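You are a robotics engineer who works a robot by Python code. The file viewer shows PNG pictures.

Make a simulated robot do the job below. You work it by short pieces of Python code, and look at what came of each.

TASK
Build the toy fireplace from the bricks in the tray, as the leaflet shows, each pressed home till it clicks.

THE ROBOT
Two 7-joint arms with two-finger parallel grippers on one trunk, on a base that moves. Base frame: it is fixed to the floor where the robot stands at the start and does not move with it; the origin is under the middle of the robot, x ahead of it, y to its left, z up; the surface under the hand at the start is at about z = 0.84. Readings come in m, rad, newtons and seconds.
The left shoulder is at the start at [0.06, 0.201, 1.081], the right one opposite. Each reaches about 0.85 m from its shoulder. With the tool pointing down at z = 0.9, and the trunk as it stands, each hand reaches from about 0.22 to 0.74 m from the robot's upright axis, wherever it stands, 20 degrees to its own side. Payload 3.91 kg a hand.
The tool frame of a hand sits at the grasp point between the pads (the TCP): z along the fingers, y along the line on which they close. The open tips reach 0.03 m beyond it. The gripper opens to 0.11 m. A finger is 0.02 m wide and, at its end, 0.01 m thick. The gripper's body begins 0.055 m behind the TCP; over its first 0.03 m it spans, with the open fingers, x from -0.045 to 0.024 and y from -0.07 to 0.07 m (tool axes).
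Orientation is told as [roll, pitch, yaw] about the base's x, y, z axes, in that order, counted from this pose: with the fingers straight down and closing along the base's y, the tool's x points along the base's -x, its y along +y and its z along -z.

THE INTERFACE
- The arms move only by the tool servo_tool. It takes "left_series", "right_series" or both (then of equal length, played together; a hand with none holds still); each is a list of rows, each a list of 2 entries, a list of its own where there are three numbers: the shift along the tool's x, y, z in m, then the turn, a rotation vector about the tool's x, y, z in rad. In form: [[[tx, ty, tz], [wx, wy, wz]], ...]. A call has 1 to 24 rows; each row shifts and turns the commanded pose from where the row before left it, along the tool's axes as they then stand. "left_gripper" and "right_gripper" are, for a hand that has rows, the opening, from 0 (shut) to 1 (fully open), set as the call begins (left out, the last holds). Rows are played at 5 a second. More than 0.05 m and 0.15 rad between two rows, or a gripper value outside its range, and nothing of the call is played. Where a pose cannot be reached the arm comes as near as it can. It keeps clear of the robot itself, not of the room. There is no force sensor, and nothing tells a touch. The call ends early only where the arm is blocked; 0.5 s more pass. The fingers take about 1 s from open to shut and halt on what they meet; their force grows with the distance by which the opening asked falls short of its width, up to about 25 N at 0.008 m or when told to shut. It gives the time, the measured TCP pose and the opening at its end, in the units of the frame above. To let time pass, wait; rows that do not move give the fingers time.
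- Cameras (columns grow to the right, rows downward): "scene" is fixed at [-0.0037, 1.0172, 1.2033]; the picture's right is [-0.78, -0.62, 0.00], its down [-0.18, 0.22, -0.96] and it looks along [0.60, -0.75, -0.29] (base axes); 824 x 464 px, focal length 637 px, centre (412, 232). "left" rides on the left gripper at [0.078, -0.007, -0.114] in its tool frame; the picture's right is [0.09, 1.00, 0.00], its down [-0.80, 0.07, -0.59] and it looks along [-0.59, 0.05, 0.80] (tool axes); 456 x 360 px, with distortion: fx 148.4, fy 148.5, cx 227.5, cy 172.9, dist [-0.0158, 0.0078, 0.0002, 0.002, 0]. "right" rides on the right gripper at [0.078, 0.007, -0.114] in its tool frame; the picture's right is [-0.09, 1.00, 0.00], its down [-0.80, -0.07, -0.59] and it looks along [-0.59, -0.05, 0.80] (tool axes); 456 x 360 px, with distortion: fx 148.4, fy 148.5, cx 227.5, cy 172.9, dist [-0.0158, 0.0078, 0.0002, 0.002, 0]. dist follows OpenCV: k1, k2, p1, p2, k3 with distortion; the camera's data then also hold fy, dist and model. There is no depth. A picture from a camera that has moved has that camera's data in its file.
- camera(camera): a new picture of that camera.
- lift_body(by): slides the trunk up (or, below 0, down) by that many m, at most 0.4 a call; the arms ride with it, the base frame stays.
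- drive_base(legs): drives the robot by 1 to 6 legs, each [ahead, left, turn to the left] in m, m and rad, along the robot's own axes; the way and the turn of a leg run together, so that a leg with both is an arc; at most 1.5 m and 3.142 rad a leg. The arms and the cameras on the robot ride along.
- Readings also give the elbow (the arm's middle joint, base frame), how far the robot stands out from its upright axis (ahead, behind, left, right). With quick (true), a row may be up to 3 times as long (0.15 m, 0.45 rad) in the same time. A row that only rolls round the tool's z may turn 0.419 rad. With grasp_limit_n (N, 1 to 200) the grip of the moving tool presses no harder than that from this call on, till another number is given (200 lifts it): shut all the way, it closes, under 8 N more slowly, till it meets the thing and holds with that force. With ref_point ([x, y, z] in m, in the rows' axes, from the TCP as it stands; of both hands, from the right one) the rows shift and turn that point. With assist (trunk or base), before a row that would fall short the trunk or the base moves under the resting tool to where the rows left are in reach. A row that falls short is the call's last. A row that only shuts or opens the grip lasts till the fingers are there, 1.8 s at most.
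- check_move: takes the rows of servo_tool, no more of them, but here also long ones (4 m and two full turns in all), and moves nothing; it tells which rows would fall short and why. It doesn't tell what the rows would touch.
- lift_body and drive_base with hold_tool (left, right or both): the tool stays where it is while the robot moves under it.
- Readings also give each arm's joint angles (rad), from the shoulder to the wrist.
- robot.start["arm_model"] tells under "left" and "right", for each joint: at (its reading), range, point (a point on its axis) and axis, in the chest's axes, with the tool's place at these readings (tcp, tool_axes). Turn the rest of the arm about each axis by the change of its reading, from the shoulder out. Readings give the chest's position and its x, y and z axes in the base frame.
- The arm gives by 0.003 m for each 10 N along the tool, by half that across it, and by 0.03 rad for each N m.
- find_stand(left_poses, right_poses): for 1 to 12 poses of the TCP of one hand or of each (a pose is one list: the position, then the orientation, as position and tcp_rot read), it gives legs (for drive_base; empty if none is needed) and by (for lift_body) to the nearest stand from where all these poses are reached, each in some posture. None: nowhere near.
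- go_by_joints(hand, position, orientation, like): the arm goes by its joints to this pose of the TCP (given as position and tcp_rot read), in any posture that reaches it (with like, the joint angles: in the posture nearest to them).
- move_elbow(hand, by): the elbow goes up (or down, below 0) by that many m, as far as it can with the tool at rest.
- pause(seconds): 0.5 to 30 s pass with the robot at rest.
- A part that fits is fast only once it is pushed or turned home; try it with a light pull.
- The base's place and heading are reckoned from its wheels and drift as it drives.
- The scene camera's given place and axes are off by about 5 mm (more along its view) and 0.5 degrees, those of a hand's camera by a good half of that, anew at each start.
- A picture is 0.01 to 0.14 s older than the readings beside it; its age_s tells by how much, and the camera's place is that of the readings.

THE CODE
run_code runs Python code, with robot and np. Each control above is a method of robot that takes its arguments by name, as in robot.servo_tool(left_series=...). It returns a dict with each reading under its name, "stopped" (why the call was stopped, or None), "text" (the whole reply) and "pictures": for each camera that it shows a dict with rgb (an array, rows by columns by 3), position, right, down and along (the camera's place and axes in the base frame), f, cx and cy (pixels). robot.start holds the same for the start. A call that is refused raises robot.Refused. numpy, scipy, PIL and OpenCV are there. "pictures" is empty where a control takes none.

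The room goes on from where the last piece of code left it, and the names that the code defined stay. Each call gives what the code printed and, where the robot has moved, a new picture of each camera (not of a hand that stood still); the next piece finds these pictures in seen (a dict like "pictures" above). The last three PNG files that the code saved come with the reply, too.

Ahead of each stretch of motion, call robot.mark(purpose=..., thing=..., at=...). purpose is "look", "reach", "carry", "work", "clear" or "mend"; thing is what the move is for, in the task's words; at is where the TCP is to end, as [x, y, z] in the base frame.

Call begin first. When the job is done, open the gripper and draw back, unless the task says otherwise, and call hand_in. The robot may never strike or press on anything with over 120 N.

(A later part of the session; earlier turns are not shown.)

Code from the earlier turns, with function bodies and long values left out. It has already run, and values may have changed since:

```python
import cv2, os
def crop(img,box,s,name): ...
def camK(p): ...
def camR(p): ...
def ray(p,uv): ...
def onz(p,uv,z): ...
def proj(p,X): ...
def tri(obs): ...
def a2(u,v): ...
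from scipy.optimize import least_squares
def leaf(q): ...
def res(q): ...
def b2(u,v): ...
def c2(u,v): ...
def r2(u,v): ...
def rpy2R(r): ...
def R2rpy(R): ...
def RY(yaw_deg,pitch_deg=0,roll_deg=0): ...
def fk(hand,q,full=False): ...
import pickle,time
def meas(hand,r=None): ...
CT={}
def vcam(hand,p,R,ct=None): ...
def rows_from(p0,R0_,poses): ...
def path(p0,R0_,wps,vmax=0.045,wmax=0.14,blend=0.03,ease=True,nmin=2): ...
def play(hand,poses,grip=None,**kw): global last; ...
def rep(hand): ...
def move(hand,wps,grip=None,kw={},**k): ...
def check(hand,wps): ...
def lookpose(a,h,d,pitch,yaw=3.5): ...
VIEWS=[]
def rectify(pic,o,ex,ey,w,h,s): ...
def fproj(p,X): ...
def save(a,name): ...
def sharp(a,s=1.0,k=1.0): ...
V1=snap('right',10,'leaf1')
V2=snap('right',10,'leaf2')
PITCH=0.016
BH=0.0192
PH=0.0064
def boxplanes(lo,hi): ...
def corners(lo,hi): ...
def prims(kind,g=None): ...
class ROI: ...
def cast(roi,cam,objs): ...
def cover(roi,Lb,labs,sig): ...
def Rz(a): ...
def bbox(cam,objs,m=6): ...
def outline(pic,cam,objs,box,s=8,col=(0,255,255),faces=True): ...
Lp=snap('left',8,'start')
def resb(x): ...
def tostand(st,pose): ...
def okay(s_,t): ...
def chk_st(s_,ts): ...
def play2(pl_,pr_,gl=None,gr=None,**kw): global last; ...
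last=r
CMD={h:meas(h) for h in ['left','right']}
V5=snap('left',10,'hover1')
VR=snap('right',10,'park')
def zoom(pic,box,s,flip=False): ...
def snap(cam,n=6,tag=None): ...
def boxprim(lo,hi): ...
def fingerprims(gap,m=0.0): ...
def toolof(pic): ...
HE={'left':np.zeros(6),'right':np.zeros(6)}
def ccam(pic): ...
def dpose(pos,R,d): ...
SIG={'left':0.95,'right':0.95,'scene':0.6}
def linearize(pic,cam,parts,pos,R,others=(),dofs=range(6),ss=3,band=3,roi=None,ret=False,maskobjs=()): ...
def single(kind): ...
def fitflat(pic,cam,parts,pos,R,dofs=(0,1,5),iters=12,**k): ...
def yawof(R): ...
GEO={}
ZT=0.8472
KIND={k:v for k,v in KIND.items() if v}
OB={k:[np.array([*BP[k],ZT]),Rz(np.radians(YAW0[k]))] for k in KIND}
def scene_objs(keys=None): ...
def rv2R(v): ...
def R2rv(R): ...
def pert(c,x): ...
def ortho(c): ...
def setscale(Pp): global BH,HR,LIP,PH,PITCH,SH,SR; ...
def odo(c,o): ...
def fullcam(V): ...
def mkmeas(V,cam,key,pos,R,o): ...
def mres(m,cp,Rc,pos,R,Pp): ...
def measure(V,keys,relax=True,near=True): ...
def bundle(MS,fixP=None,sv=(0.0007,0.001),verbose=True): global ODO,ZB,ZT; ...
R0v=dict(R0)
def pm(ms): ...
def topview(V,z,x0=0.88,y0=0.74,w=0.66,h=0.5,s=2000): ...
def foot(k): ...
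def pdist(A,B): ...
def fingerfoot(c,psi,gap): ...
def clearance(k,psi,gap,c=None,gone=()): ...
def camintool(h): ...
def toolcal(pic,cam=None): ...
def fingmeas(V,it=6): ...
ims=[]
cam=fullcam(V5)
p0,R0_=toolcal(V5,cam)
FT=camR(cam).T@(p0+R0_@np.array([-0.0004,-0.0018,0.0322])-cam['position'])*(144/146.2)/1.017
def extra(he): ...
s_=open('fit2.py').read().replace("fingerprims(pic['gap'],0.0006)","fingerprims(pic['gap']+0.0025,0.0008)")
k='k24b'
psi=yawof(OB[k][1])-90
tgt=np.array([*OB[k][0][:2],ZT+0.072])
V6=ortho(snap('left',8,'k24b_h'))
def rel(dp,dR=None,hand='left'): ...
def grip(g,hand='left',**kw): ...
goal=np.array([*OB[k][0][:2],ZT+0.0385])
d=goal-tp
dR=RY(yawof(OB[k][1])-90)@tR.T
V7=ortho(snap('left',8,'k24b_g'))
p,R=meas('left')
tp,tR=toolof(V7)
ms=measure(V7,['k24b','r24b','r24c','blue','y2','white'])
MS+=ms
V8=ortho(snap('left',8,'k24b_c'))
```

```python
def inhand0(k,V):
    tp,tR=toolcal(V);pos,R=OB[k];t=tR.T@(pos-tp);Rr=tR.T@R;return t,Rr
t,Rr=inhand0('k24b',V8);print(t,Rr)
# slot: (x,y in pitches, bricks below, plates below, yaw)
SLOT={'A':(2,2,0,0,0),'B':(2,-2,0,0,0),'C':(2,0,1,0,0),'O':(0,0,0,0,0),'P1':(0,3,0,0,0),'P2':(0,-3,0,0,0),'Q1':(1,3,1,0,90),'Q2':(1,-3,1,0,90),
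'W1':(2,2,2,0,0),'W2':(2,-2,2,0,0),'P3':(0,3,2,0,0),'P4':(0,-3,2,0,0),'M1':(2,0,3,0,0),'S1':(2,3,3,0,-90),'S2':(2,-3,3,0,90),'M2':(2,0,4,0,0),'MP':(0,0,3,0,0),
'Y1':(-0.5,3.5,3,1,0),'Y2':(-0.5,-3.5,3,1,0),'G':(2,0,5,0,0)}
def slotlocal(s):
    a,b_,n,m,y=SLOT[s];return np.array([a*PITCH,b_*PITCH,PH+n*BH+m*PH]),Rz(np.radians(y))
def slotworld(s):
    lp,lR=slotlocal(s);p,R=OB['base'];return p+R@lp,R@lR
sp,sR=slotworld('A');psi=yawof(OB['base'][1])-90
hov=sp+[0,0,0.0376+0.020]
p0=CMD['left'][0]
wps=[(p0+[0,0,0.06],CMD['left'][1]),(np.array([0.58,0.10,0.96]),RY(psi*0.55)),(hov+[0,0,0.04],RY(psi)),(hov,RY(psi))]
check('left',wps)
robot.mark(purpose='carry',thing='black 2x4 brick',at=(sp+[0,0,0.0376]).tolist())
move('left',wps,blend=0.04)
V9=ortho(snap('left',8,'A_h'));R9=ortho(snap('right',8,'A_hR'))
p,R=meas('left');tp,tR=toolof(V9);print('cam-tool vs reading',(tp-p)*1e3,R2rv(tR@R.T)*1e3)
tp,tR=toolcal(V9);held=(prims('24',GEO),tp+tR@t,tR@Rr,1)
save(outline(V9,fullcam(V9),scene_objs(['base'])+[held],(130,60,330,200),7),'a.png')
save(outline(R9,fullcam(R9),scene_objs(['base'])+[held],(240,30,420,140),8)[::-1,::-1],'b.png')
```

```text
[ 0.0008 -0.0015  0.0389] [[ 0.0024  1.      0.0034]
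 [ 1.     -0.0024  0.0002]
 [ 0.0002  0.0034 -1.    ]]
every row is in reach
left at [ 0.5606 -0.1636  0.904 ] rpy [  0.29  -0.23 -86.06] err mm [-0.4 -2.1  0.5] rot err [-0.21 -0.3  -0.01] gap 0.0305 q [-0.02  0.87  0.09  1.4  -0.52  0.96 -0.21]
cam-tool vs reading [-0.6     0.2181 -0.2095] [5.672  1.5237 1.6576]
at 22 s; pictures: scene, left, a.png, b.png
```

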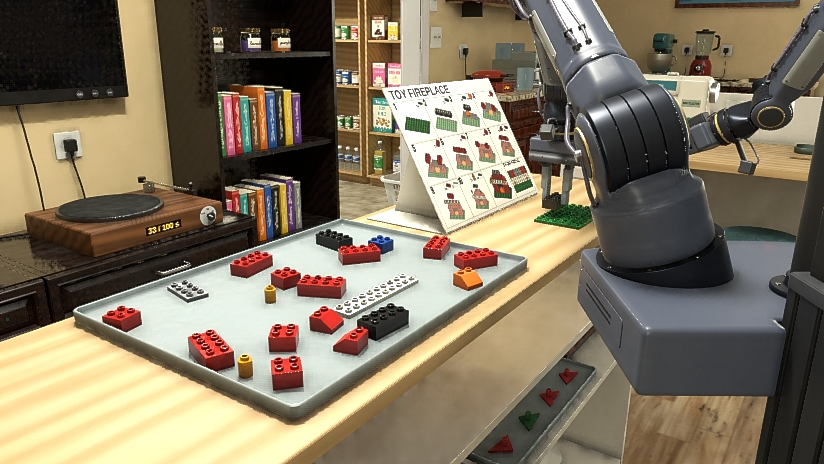

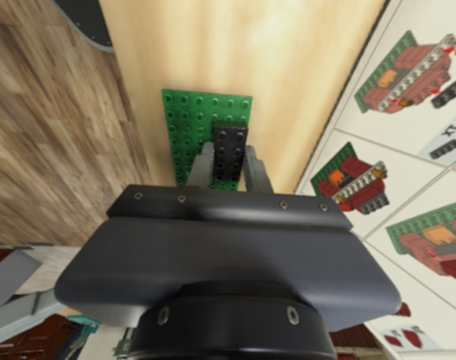

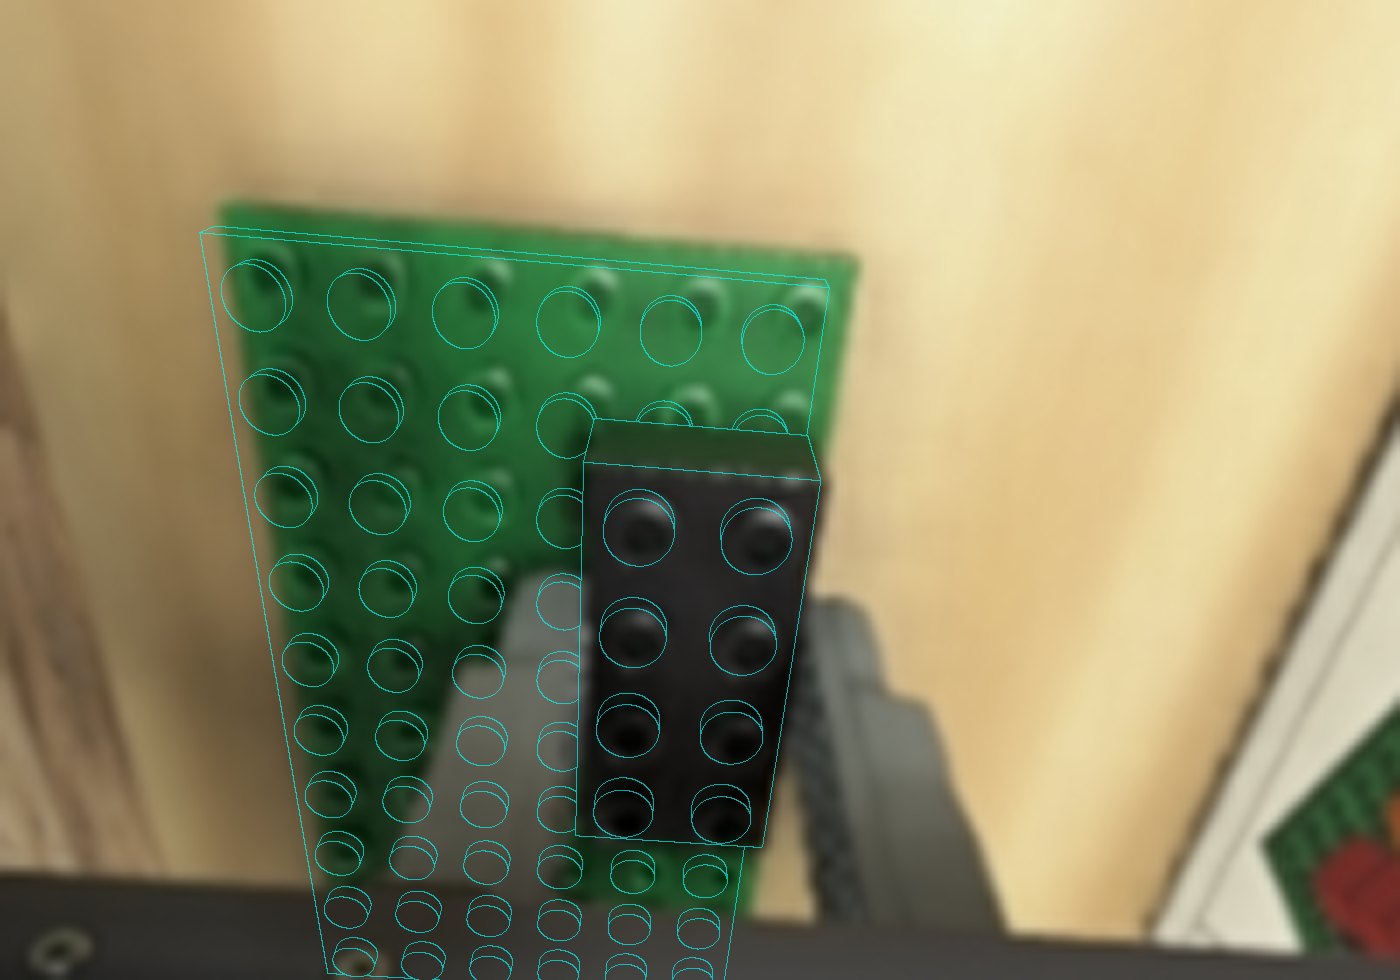

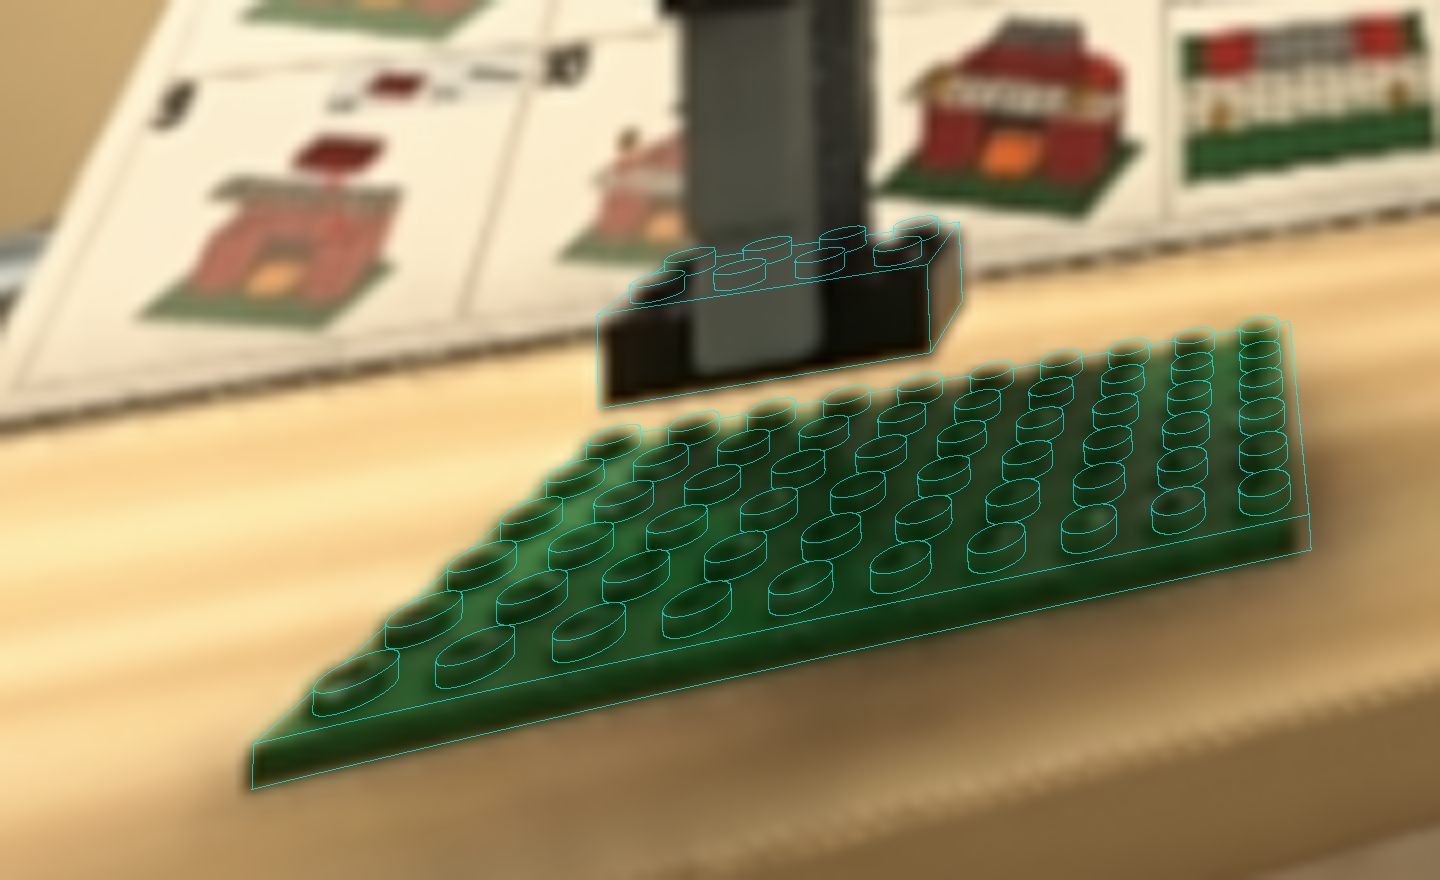

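```python
src4=r'''
BUILT=[]   # (slot, key)
def struct_parts(skip=()):
    out=[(prims('base',GEO),np.zeros(3),np.eye(3),0)]
    for i,(s,k) in enumerate(BUILT):
        if s in skip: continue
        lp,lR=slotlocal(s);out.append((prims(KIND[k],GEO),lp,lR,i+1))
    return out
def campose(c): return np.array(c['position']),camR(c)
def setcam(V,p,R):
    d=dict(V);d.update(position=p,right=R[:,0],down=R[:,1],along=R[:,2]);return d
def relmeas(V,cam,parts,pos,R,floor=0.1,**k):
    o=linearize(V,cam,parts,pos,R,**k)
    if o is None: return None
    return o
def mk2(V,cam,pos,R,o,fl=0.1,fr=0.002,fd=0.003):
    Hm=o['H']+np.diag([1/0.05**2]*3+[1/0.5**2]*3);d0=-np.linalg.solve(Hm,o['g'])
    Cv=np.linalg.inv(Hm)+np.diag([(fl*o['px'])**2]*3+[fr**2]*3)
    v=R.T@(pos-cam['position']);Cv[:3,:3]+=np.outer(v,v)*fd**2
    Rc=camR(cam);return dict(t=Rc.T@(pos-cam['position']),R=Rc.T@R,A=np.linalg.cholesky(np.linalg.inv(Cv)).T,d0=d0,P=PITCH,rms=o['rms'])
EST={'dL':np.zeros(6),'dR':np.zeros(6)}
def armblock(tp,tR):
    return [(fingerprims(last['left_finger_gap']+0.0025,0.0012)+[boxprim((-0.05,-0.075,-0.15),(0.03,0.075,-0.053))],tp,tR,0)]
def local(VL,VRr,kind,hand0,sig=(0.001,0.0005,0.001,0.004,0.008,0.004),iters=5,show='a.png',shiftsig=0.004,quiet=False,dL0=None):
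    """The plate's pose OB['base'] is the frame. Fits the left tool's pose, the right camera's and the part's place in the hand."""
    bp,bR=OB['base'];tC,RC=camintool('left');cL0=pert(VL,HE['left']);tp0,tR0=toolcal(VL,cL0)
    cR0=pert(VRr,HE['right']) if VRr is not None else None
    x=np.r_[EST['dL'] if dL0 is None else dL0,EST['dR'],np.zeros(6)];xR0=EST['dR'].copy();parts=struct_parts()
    hp=single(kind) if kind else None
    def un(x):
        tp=tp0+x[:3];tR=rv2R(x[3:6])@tR0;cl=(tp+tR@tC,tR@RC)
        cr=campose(pert(cR0,x[6:12])) if cR0 is not None else None
        if kind: ht=hand0[0]+x[12:15];hR=rv2R(x[15:18])@hand0[1];h=(tp+tR@ht,tR@hR)
        else: ht=hR=h=None
        return tp,tR,cl,cr,h,(ht,hR)
    for it in range(iters):
        tp,tR,cl,cr,h,_=un(x);Ms=[];so=[(pr,bp+bR@lp,bR@lR,g) for pr,lp,lR,g in parts]
        for nm,V,c in (('L',VL,cl),('R',VRr,cr)):
            if V is None: continue
            cam=setcam(V,*c);mo=armblock(tp,tR) if nm=='R' else []
            ho=[(hp[0][0],h[0],h[1],0)] if kind else []
            o=linearize(V,cam,parts,bp,bR,others=ho,maskobjs=mo,band=5 if it<2 else 3,ss=2 if it<iters-1 else 3)
            if o: Ms.append((nm,'s',mk2(V,cam,bp,bR,o)))
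            if kind:
                o=linearize(V,cam,hp,h[0],h[1],others=so,maskobjs=mo,band=4 if it<2 else 3)
                if o:
                    if kind=='rd': o['H'][5,:]=0;o['H'][:,5]=0;o['g'][5]=0
                    Ms.append((nm,'h',mk2(V,cam,h[0],h[1],o,fr=0.004)))
        def f(x):
            tp,tR,cl,cr,h,_=un(x)
            r=[mres(m,*(cl if nm=='L' else cr),*((bp,bR) if w=='s' else h),PITCH) for nm,w,m in Ms]
            return np.r_[np.ravel(r),x[:6]/[shiftsig,shiftsig,shiftsig,.003,.003,.006],(x[6:12]-xR0)/[.002,.002,.002,.004,.004,.004],x[12:]/np.array(sig)]
        b=least_squares(f,x,x_scale=1e-3);step=np.abs(b.x-x)[[0,1,2,12,13,14]].max();x=b.x
    tp,tR,cl,cr,h,hand=un(x);EST['dL']=x[:6].copy()
    if VRr is not None: EST['dR']=x[6:12].copy()
    chi=[(nm+w,round(float((b.fun[6*i:6*i+6]**2).sum()),1),round(m['rms'],1)) for i,(nm,w,m) in enumerate(Ms)]
    if not quiet: print(' dL',(x[:6]*1e3).round(1),'dR',(x[6:12]*1e3).round(1),'dHand',(x[12:]*1e3).round(1),'step',round(step*1e3,2),chi)
    out=dict(tp=tp,tR=tR,h=h,hand=hand,cl=cl,cr=cr)
    if show:
        so=[(pr,bp+bR@lp,bR@lR,g) for pr,lp,lR,g in parts]+([(hp[0][0],h[0],h[1],25)] if kind else [])
        A=outline(VL,setcam(VL,*cl),so,(160,75,300,195),6)
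        if VRr is not None:
            B=outline(VRr,setcam(VRr,*cr),so,(250,35,400,155),6)[::-1,::-1];A=np.concatenate([A,B],1)
        save(A,show)
    return out
def slot_err(e,s,sym=180):
    sp,sR=slotworld(s);bR=OB['base'][1];hp,hR=e['h']
    best=min(((R2rv(hR@Rz(np.radians(a))@sR.T),a) for a in range(0,360,sym)),key=lambda q:np.linalg.norm(q[0]))
    d=bR.T@(hp-sp);w=bR.T@best[0];print(' part - slot %s: mm'%s,(d*1e3).round(2),'deg',np.degrees(w).round(2));return hp-sp,best[0]
'''
open('fit4.py','w').write(src4);exec(src4)
hand0=(np.array([0.0008,0,0.0385]),np.array([[0,1,0],[1,0,0],[0,0,-1.]]))
EST['dL']=np.array([-0.004,-0.004,0,0,0,0])
t0=time.time();e=local(V9,R9,'24',hand0,iters=7);print(time.time()-t0,e['hand'][0]);slot_err(e,'A')
```

```text
dL [-3.4 -3.4 -0.2 -0.9  0.5  0.8] dR [-2.5  0.2 -1.1 -4.9  1.8  1.9] dHand [ 0.3 -0.6 -1.1  0.6  2.   0.6] step 0.22 [('Ls', 1.0, 6.0), ('Lh', 1.7, 4.4), ('Rs', 0.9, 6.5), ('Rh', 3.5, 9.4)]
11.945258855819702 [ 0.0011 -0.0006  0.0374]
 part - slot A: mm [-5.19 -3.77 20.28] deg [ 0.16 -0.16  0.1 ]
at 22 s; pictures: a.png
```

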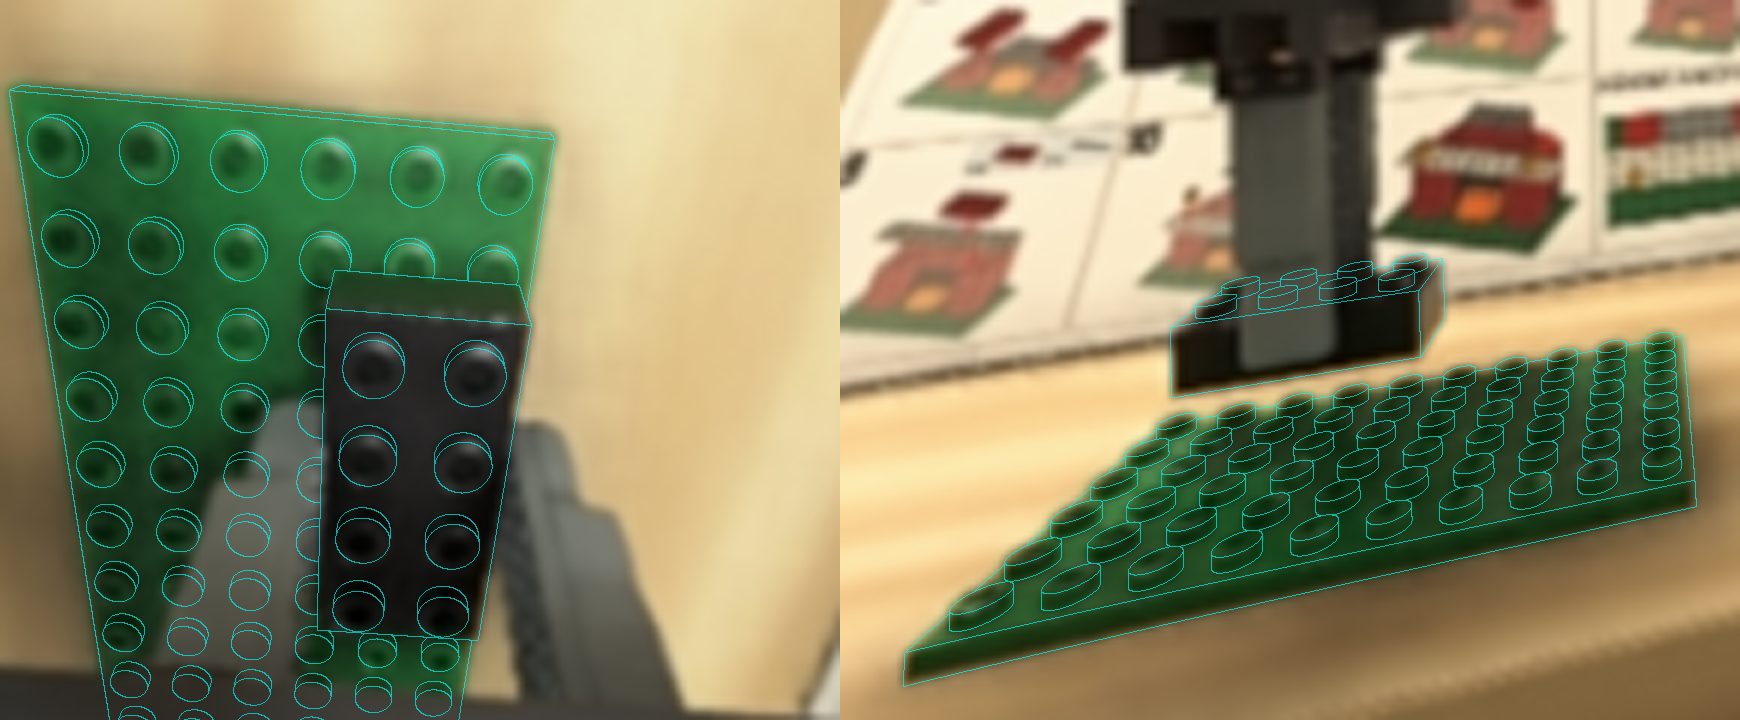

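```python
def rawcost(V,cam,parts,pos,R,**k):
    o=linearize(V,cam,parts,pos,R,**k);Hm=o['H']+np.diag([1/0.002**2]*3+[1/0.02**2]*3)
    red=o['g']@np.linalg.solve(Hm,o['g'])*12/(3*o['n'])
    return o['cost'],o['rms'],red
camR_=setcam(R9,*e['cr']);camL_=setcam(V9,*e['cl']);bp,bR=OB['base']
ho=[(prims('24',GEO),*e['h'],0)];mo=armblock(e['tp'],e['tR'])
def tests():
    out=[rawcost(R9,camR_,single('base'),bp,bR,others=ho,maskobjs=mo)[0],rawcost(VR,setcam(VR,*e['cr']),single('base'),bp,bR)[0],rawcost(V9,camL_,single('base'),bp,bR,others=ho)[0]]
    for V,ks in ((V7,['r24b','r24c','blue']),(V6,['r24d'])):
        for k_ in ks:
            p_,R_,_=fitflat(V,fullcam(V),single(KIND[k_]),*OB[k_],iters=3);out.append(rawcost(V,fullcam(V),single(KIND[k_]),p_,R_)[0])
    return np.round(out,3)
for name,vals in (('SH',[0.0028,0.0034,0.004,0.0046]),('SR',[0.0043,0.0047,0.0051]),('CL',[-0.0002,0.0001,0.0004]),('HR',[0.0022,0.0028,0.0034])):
    for v_ in vals:
        GEO[name]=v_;print(name,v_,tests())
    GEO.pop(name)
for s in [0.6,0.8,0.95,1.15]:
    SIG.update(left=s,right=s);print('sig',s,tests())
SIG.update(left=.95,right=.95)
```

```text
SH 0.0028 [0.538 0.585 0.475 0.699 0.692 0.691 0.652]
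SH 0.0034 [0.522 0.556 0.468 0.681 0.668 0.641 0.591]
SH 0.004 [0.525 0.569 0.455 0.661 0.633 0.589 0.513]
SH 0.0046 [0.565 0.635 0.451 0.635 0.62  0.582 0.505]
SR 0.0043 [0.529 0.58  0.473 0.712 0.681 0.666 0.638]
SR 0.0047 [0.523 0.559 0.468 0.683 0.672 0.646 0.593]
SR 0.0051 [0.521 0.559 0.462 0.691 0.697 0.68  0.619]
CL -0.0002 [0.538 0.583 0.459 0.721 0.696 0.73  0.59 ]
CL 0.0001 [0.523 0.558 0.468 0.682 0.669 0.648 0.595]
CL 0.0004 [0.514 0.538 0.497 0.679 0.69  0.642 0.652]
HR 0.0022 [0.522 0.558 0.472 0.687 0.672 0.652 0.606]
HR 0.0028 [0.523 0.558 0.468 0.683 0.67  0.648 0.594]
HR 0.0034 [0.523 0.557 0.469 0.691 0.674 0.66  0.605]
sig 0.6 [0.58  0.607 0.525 0.747 0.76  0.7   0.67 ]
sig 0.8 [0.531 0.548 0.485 0.699 0.686 0.651 0.611]
sig 0.95 [0.523 0.558 0.468 0.682 0.669 0.648 0.595]
sig 1.15 [0.539 0.612 0.458 0.679 0.687 0.672 0.598]
at 22 s; pictures: none, as the robot has not moved
```

```python
SH=0.0041;GEO['SR']=0.00465
e=local(V9,R9,'24',hand0,iters=3,show=None);d,w=slot_err(e,'A')
def correct(e,d,w,dz,vmax=0.012,rot=True,mid=True):
    """shift the held part so that it stands dz above its slot"""
    dR=rv2R(-w) if rot else np.eye(3);lever=e['h'][0]-e['tp']
    dp=-d+np.array([0,0,dz])-(dR@lever-lever)
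    wps=[rel([dp[0],dp[1],dp[2]*0.6],dR)] if mid and abs(dp[2])>0.006 else []
    return move('left',wps+[rel(dp,dR)],vmax=vmax)
correct(e,d,w,0.0075)
def look(kind,hand0,tag,**k):
    VL=ortho(snap('left',6,tag));VRr=ortho(snap('right',6,tag+'R'))
    e=local(VL,VRr,kind,hand0,**k);p,R=meas('left');print(' true tool - reading',((e['tp']-p)*1e3).round(2),' - cmd',((e['tp']-CMD['left'][0])*1e3).round(2));e['VL']=VL;e['VR']=VRr;return e
e=look('24',e['hand'],'A_2',sig=(0.0005,0.0003,0.0005,0.003,0.004,0.003));d,w=slot_err(e,'A');print(e['hand'][0])
```

```text
dL [-3.4 -3.3 -0.  -1.4 -0.3  1.7] dR [-3.   0.2 -2.2 -7.7  1.9  2.3] dHand [ 0.4 -0.5 -1.1  0.1  5.2 -0.4] step 0.17 [('Ls', 1.4, 5.9), ('Lh', 3.4, 4.3), ('Rs', 0.4, 6.4), ('Rh', 4.1, 10.1)]
 part - slot A: mm [-5.08 -3.69 20.41] deg [ 0.32 -0.23  0.2 ]
left at [ 0.5648 -0.1586  0.8894] rpy [ -0.29  -0.29 -85.94] err mm [-1.1 -1.4 -1.2] rot err [0.03 0.06 0.31] gap 0.0305 q [ 0.    0.88  0.08  1.41 -0.52  0.93 -0.23]
 dL [-3.9 -3.9 -0.4  0.4 -0.8  0.3] dR [ -3.5  -0.5  -2.5 -10.    2.7   4.3] dHand [ 0.   0.  -0.3 -0.6  2.7 -2.6] step 0.13 [('Ls', 1.1, 6.0), ('Lh', 3.5, 4.4), ('Rs', 0.7, 6.2), ('Rh', 0.5, 8.1)]
 true tool - reading [-3.67 -3.45 -0.13]  - cmd [-4.78 -4.8  -1.37]
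 part - slot A: mm [-0.48  0.59  6.16] deg [0.38 0.1  0.41]
[ 0.0012 -0.0005  0.0372]
at 23 s; pictures: scene, left, a.png
```

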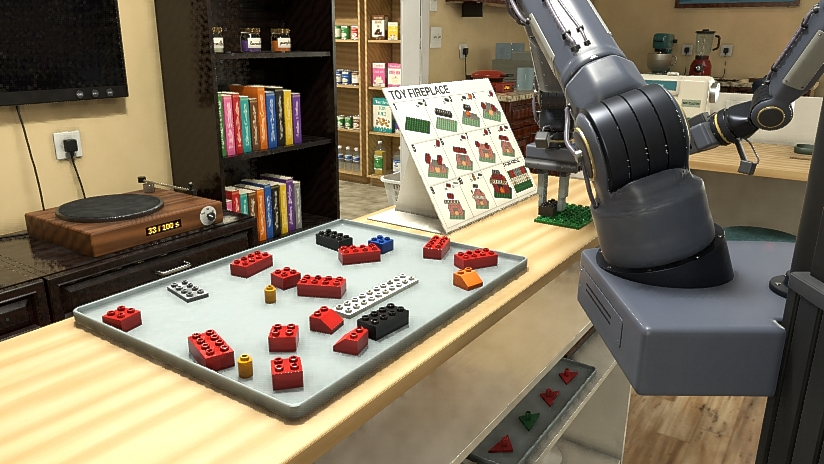

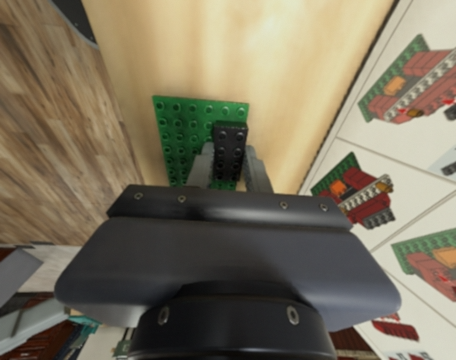

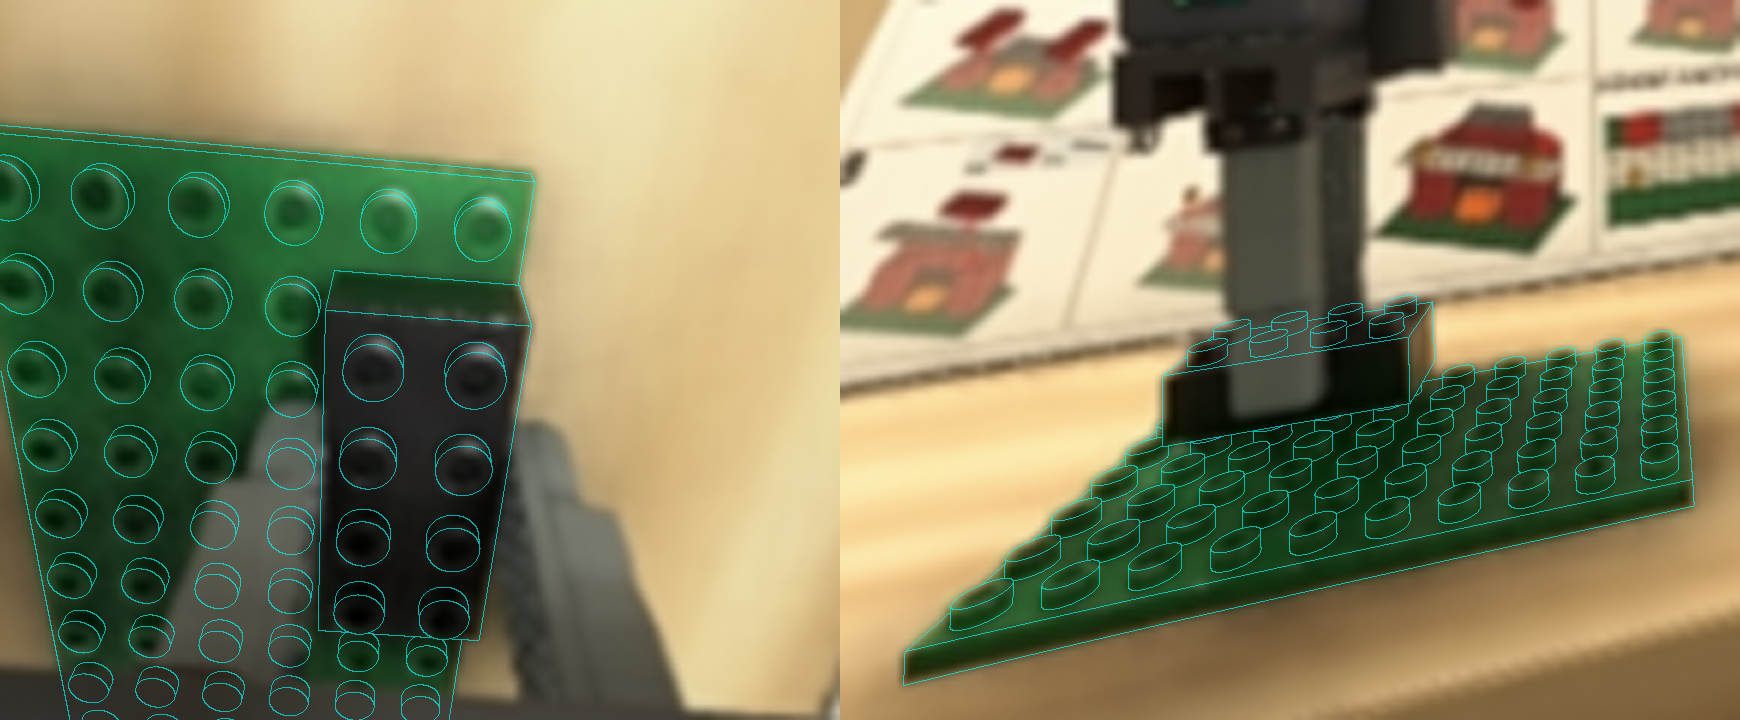

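```python
def setdown(e,d,w,over,step=0.003,rot=1.0):
    dR=rv2R(-w*rot);lever=e['h'][0]-e['tp'];dp=-d-(dR@lever-lever)
    p,R=CMD['left'];Rn=dR@R;home=p+dp;z0=p[2];z1=home[2]-over
    n=max(2,int(np.ceil((z0-z1)/step)));poses=[(np.array([home[0],home[1],z]),Rn) for z in np.linspace(z0,z1,n+1)[1:]]
    poses[0]=(np.array([home[0],home[1],max(poses[0][0][2],min(z0,home[2]+0.0055))]),Rn)
    play('left',poses);rep('left');return home
robot.mark(purpose='work',thing='black 2x4 brick',at=(slotworld('A')[0]+[0,0,0.037]).tolist())
home=setdown(e,d,w,0.004)
e=look('24',e['hand'],'A_3',sig=(0.0005,0.0003,0.002,0.003,0.01,0.003));d,w=slot_err(e,'A');print(e['hand'][0])
```

```text
left at [ 0.5651 -0.1587  0.8885] rpy [  0.06  -0.29 -86.52] err mm [-1.2 -1.1  8. ] rot err [ 0.42 -0.15  0.15] gap 0.0304 q [ 0.    0.9   0.08  1.4  -0.52  0.92 -0.24]
 dL [-3.6 -4.2  0.3  1.6  0.7  1.2] dR [-3.6 -0.6 -2.8 -9.5  1.5  5.5] dHand [ 0.   0.  -0.2 -0.6  2.8 -2.2] step 0.05 [('Ls', 2.8, 6.1), ('Lh', 3.5, 4.6), ('Rs', 0.2, 6.3), ('Rh', 2.7, 8.1)]
 true tool - reading [-2.92 -4.73 -1.24]  - cmd [-4.16 -5.87  6.78]
 part - slot A: mm [ 0.7  -0.87  4.36] deg [ 0.47 -0.21 -0.05]
[ 0.0012 -0.0005  0.037 ]
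at 24 s; pictures: scene, a.png
```

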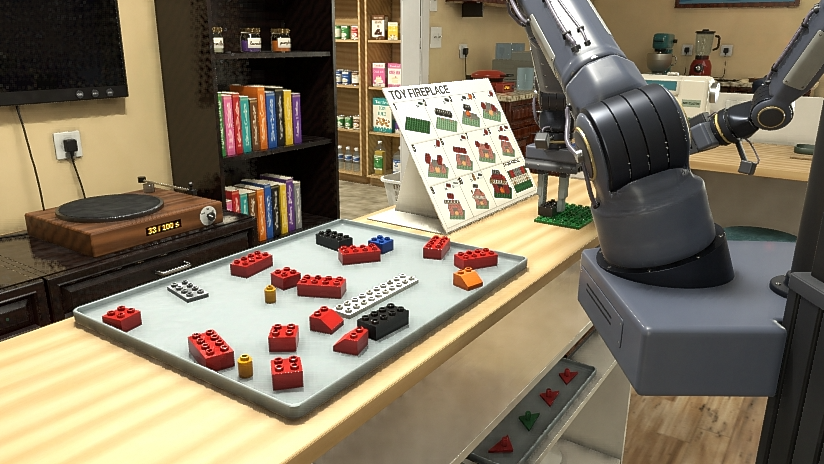

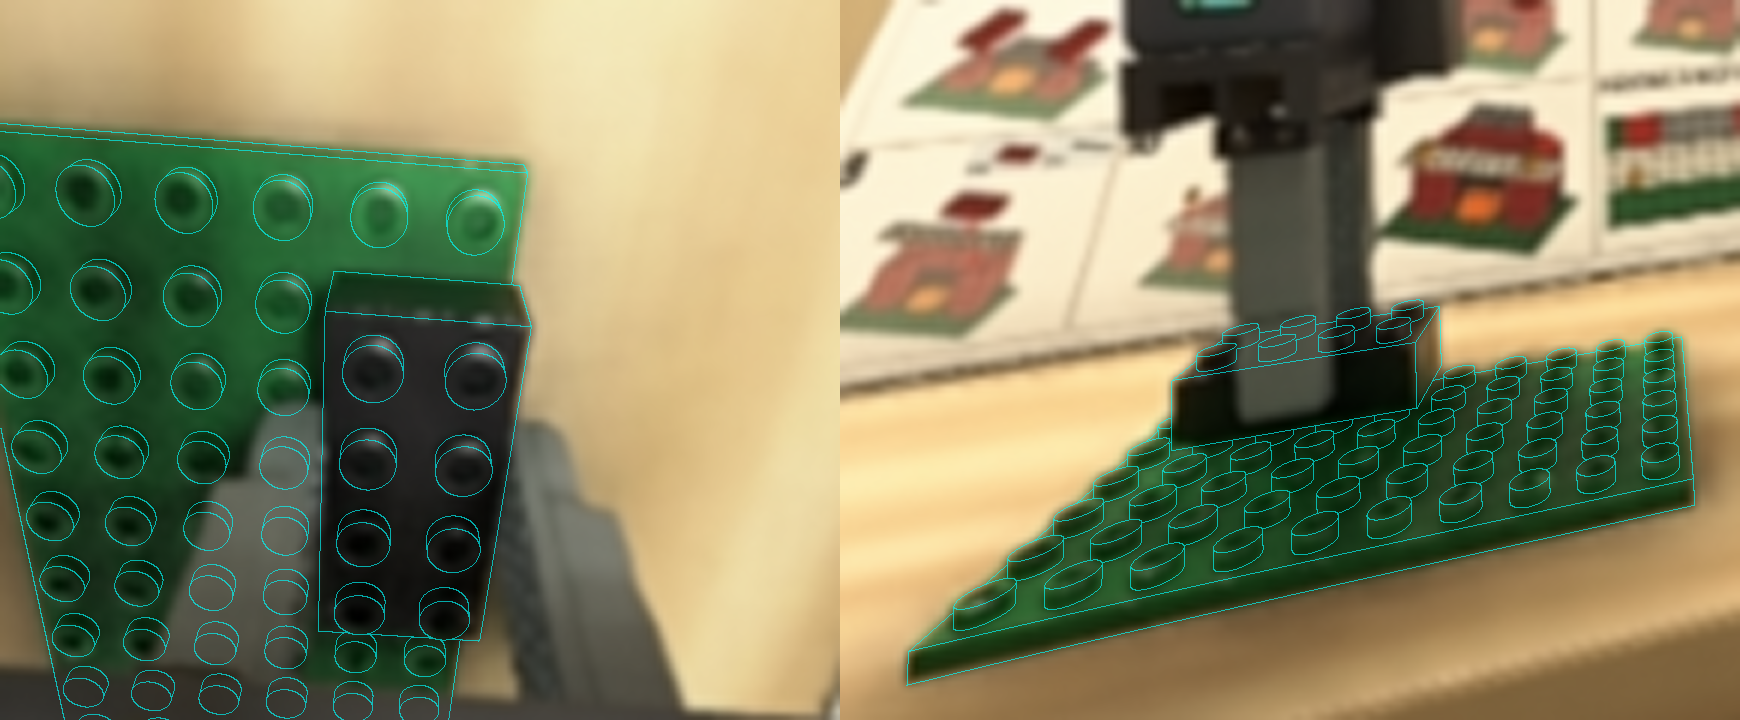

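```python
p,R=CMD['left']
play('left',[(p+[0,0,0.004],R),(p+[0,0,0.0065],R),(p+[-d[0]*.5,-d[1]*.5,0.0065],R),(p+[-d[0],-d[1],0.0065],R)]);rep('left')
e=look('24',e['hand'],'A_4',sig=(0.0005,0.0003,0.001,0.003,0.01,0.003));d,w=slot_err(e,'A');print(e['hand'][0])
```

```text
left at [ 0.5643 -0.1595  0.8875] rpy [  0.11  -0.69 -86.52] err mm [-1.3 -2.8  0.5] rot err [ 0.02 -0.23  0.15] gap 0.0303 q [ 0.02  0.89  0.1   1.42 -0.55  0.92 -0.22]
 dL [-3.3 -3.7  0.8 -1.1  1.1  9.4] dR [-4.6 -0.3 -1.9 -9.6  6.4  5.5] dHand [ 0.1 -0.  -0.2 -0.2  0.2 -2. ] step 0.04 [('Ls', 2.4, 6.5), ('Lh', 4.5, 4.6), ('Rs', 1.4, 6.2), ('Rh', 5.2, 8.3)]
 true tool - reading [-2.39 -2.67 -0.71]  - cmd [-3.68 -5.43 -0.2 ]
 part - slot A: mm [0.47 0.17 4.08] deg [-0.02 -0.17  0.61]
[ 0.0013 -0.0005  0.0368]
at 25 s; pictures: scene, a.png
```

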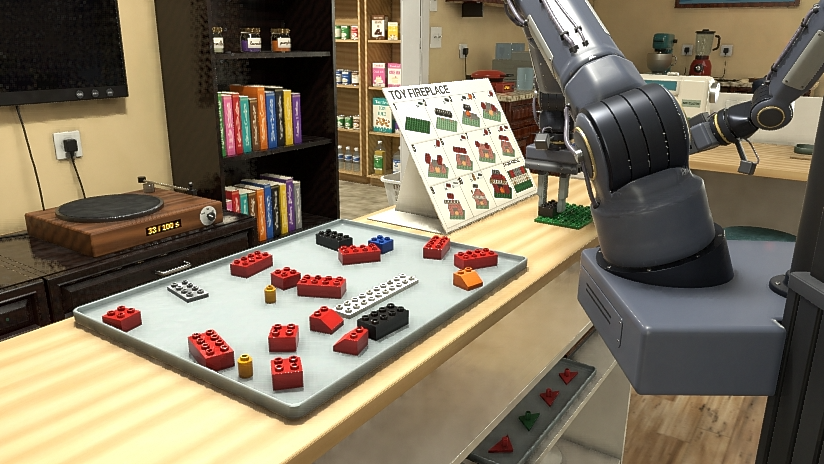

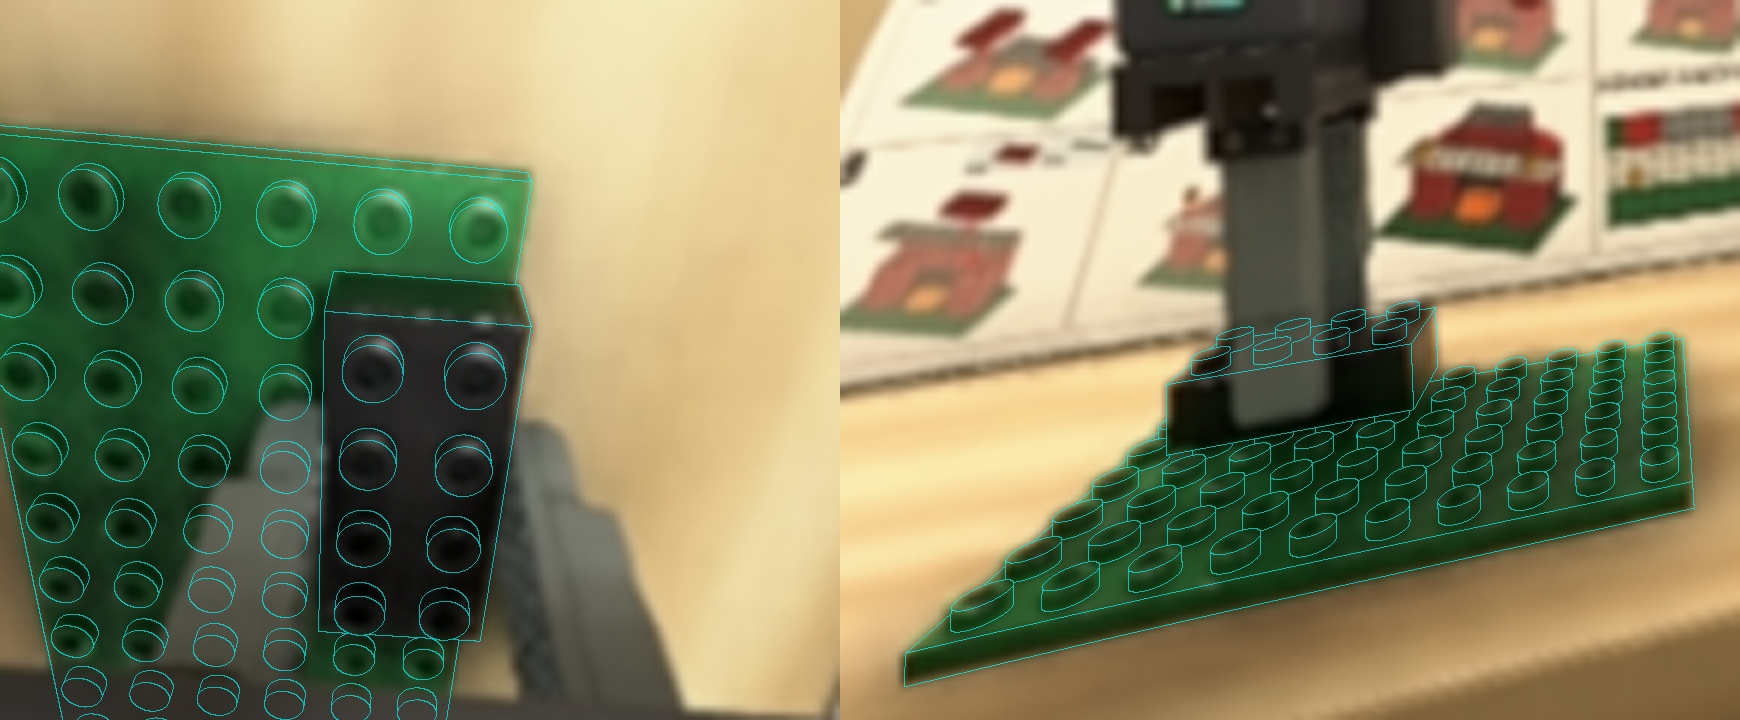

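```python
def getv(tag): return [v_ for v_ in VIEWS if v_['tag']==tag][-1]
def shiftof(A,B,box):
    a=cv2.cvtColor(A['rgb'][box[1]:box[3],box[0]:box[2]],cv2.COLOR_RGB2GRAY);b=cv2.cvtColor(B['rgb'][box[1]:box[3],box[0]:box[2]],cv2.COLOR_RGB2GRAY)
    W=np.eye(2,3,dtype=np.float32)
    try: _,W=cv2.findTransformECC(a,b,W,cv2.MOTION_TRANSLATION,(3,100,1e-5),None,1)
    except Exception: return None
    return W[:,2].round(2)
ref=getv('A_2R')
for t_ in ['A_hR','A_3R','A_4R']:
    V=getv(t_);print(t_,'leaflet R',shiftof(ref,V,(240,110,275,145)),'leaflet L',shiftof(ref,V,(370,95,405,130)),'plate FL',shiftof(ref,V,(368,36,396,56)),'plate FR',shiftof(ref,V,(250,62,275,80)),'plate BR',shiftof(ref,V,(252,84,275,104)),V['position'])
```

```text
A_hR leaflet R [-0.07 -0.05] leaflet L [-0.1  -0.05] plate FL [-0.37 -0.03] plate FR [-0.1  -0.19] plate BR [-0.02  0.01] [ 0.2514 -0.2906  0.9697]
A_3R leaflet R [-0.21 -0.11] leaflet L [-0.32 -0.07] plate FL [-0.56  0.06] plate FR [-0.27  0.15] plate BR [-0.15 -0.19] [ 0.251  -0.2905  0.9697]
A_4R leaflet R [-0.05 -0.01] leaflet L [-0.1 -0. ] plate FL [ 0.11 -0.22] plate FR [ 0.24 -0.64] plate BR [-0.24 -0.51] [ 0.2515 -0.2907  0.9696]
at 25 s; pictures: none, as the robot has not moved
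```

```python
s_=open('fit4.py').read()
s_=s_.replace("x=np.r_[EST['dL'] if dL0 is None else dL0,EST['dR'],np.zeros(6)];xR0=EST['dR'].copy()","x=np.r_[EST['dL'] if dL0 is None else dL0,EST['dR'],np.zeros(9)];xR0=EST['dR'].copy();xL0=x[:6].copy();bp0,bR0=OB['base']")
s_=s_.replace("        tp=tp0+x[:3];","        nonlocal bp,bR\n        bp=bp0+[x[18],x[19],0];bR=Rz(x[20])@bR0\n        tp=tp0+x[:3];")
s_=s_.replace("x[:6]/[shiftsig,shiftsig,shiftsig,.003,.003,.006],(x[6:12]-xR0)/[.002,.002,.002,.004,.004,.004],x[12:]/np.array(sig)]","(x[:6]-np.r_[xL0[:3],0,0,0])/[shiftsig,shiftsig,shiftsig,.003,.003,.003],(x[6:12]-xR0)/[.0005,.0005,.0005,.0015,.0015,.0015],x[12:18]/np.array(sig),x[18:]/[platesig,platesig,platesig*10]]")
s_=s_.replace("shiftsig=0.004,","shiftsig=0.002,platesig=0.002,")
s_=s_.replace("EST['dL']=x[:6].copy()","EST['dL']=x[:6].copy();OB['base']=[bp,bR]").replace("(x[12:]*1e3).round(1),","(x[12:18]*1e3).round(1),'plate',(x[18:]*1e3).round(1),")
s_=s_.replace("    if VRr is not None: EST['dR']=x[6:12].copy()\n","")
open('fit4.py','w').write(s_);_E=EST;exec(s_);EST=_E;EST['dR']=np.array([-3.5,-0.5,-2.5,-9.7,2.4,4.5])*1e-3
e=local(e['VL'],e['VR'],'24',e['hand'],sig=(0.0005,0.0003,0.001,0.003,0.005,0.003),iters=3,show=None);d,w=slot_err(e,'A')
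p,R=CMD['left'];Rn=Rz(-w[2]*0.8)@R;q=p-[d[0]*0.8,d[1]*0.8,0]
play('left',[(q+[0,0,0.0005],Rn),(q+[0,0,0.0005],Rn),(q-[0,0,0.002],Rn),(q-[0,0,0.004],Rn),(q-[0,0,0.006],Rn)]);rep('left')
e=look('24',e['hand'],'A_5',sig=(0.0005,0.0003,0.001,0.003,0.01,0.003));d,w=slot_err(e,'A');print(e['hand'][0])
```

```text
dL [-3.3 -4.   0.7 -0.3  1.   1.3] dR [-3.5 -0.4 -2.5 -9.8  2.1  5.1] dHand [ 0.1  0.  -0.1 -0.4  1.1 -1.5] plate [-0.2 -0.  -9.1] step 0.13 [('Ls', 2.3, 6.4), ('Lh', 5.2, 4.6), ('Rs', 0.5, 6.1), ('Rh', 5.0, 8.4)]
 part - slot A: mm [0.44 0.27 4.03] deg [ 0.08 -0.2   0.75]
left at [ 0.5639 -0.1591  0.887 ] rpy [  0.11  -0.69 -86.97] err mm [-1.3 -2.1  6. ] rot err [ 0.02 -0.23  0.29] gap 0.0303 q [ 0.02  0.89  0.11  1.42 -0.55  0.92 -0.22]
 dL [-3.4 -2.8  0.2  0.1  0.6 -0. ] dR [-3.6 -0.4 -2.4 -9.9  2.1  5.2] dHand [ 0.1 -0.  -0.1 -0.2  3.9 -1.1] plate [ -0.6   0.7 -11.9] step 0.19 [('Ls', 1.9, 6.2), ('Lh', 4.2, 4.3), ('Rs', 0.5, 6.1), ('Rh', 5.1, 8.3)]
 true tool - reading [-2.24 -3.17 -0.89]  - cmd [-3.59 -5.29  5.12]
 part - slot A: mm [0.41 0.32 3.53] deg [ 0.32 -0.26  0.86]
[ 0.0015 -0.0005  0.0366]
at 26 s; pictures: scene, a.png
```

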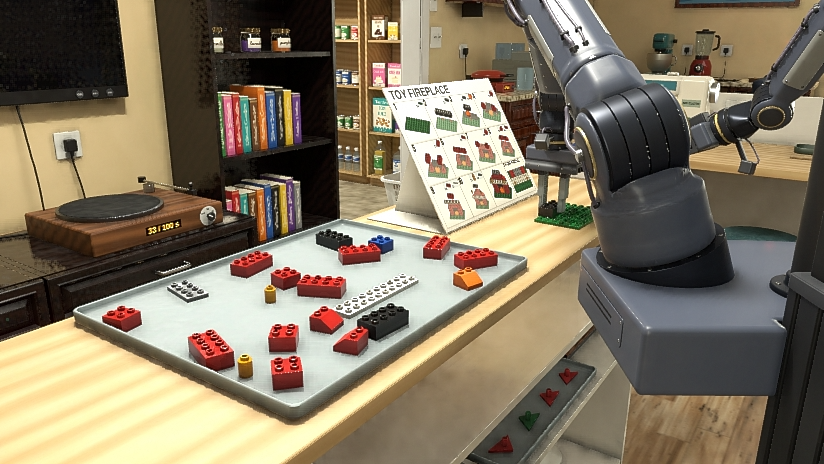

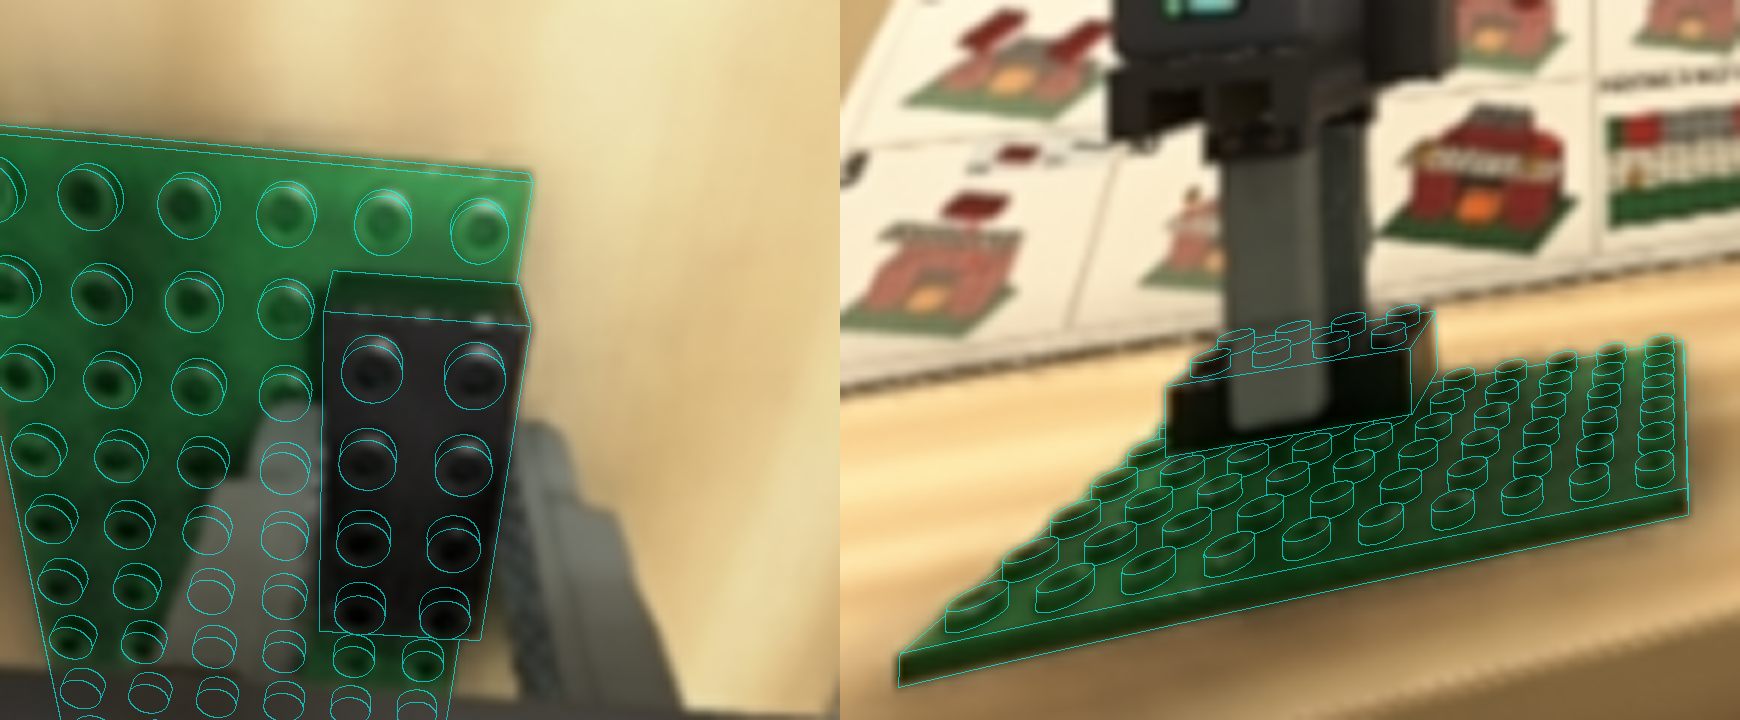

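```python
p,R=CMD['left']
play('left',[(p-[0,0,0.002],R),(p-[0,0,0.004],R),(p-[0,0,0.006],R)]);rep('left')
HN=np.array([[0,1,0],[1,0,0],[0,0,-1.]])
e=look('24',(e['hand'][0],HN),'A_6',sig=(0.0005,0.0003,0.002,0.003,0.01,0.003));d,w=slot_err(e,'A');print(e['hand'][0])
```

```text
left at [ 0.5637 -0.1593  0.8832] rpy [  0.23  -0.63 -86.97] err mm [-1.5 -2.3  8.2] rot err [ 0.08 -0.35  0.29] gap 0.0303 q [ 0.02  0.9   0.1   1.41 -0.55  0.91 -0.22]
 dL [-3.6 -2.7 -0.4 -1.3  0.7  0.2] dR [-3.5 -0.3 -2.5 -9.8  2.2  5.3] dHand [-0.1 -0.  -0.3 -0.1  3.9 -2.9] plate [ 0.3  0.4 -1.1] step 0.22 [('Ls', 0.8, 6.5), ('Lh', 5.2, 4.4), ('Rs', 0.5, 5.9), ('Rh', 5.4, 8.3)]
 true tool - reading [-1.64 -2.76 -0.25]  - cmd [-3.19 -5.09  7.96]
 part - slot A: mm [0.47 0.19 0.65] deg [-0.19 -0.15  0.6 ]
[ 0.0014 -0.0005  0.0363]
at 27 s; pictures: scene, left, a.png
```

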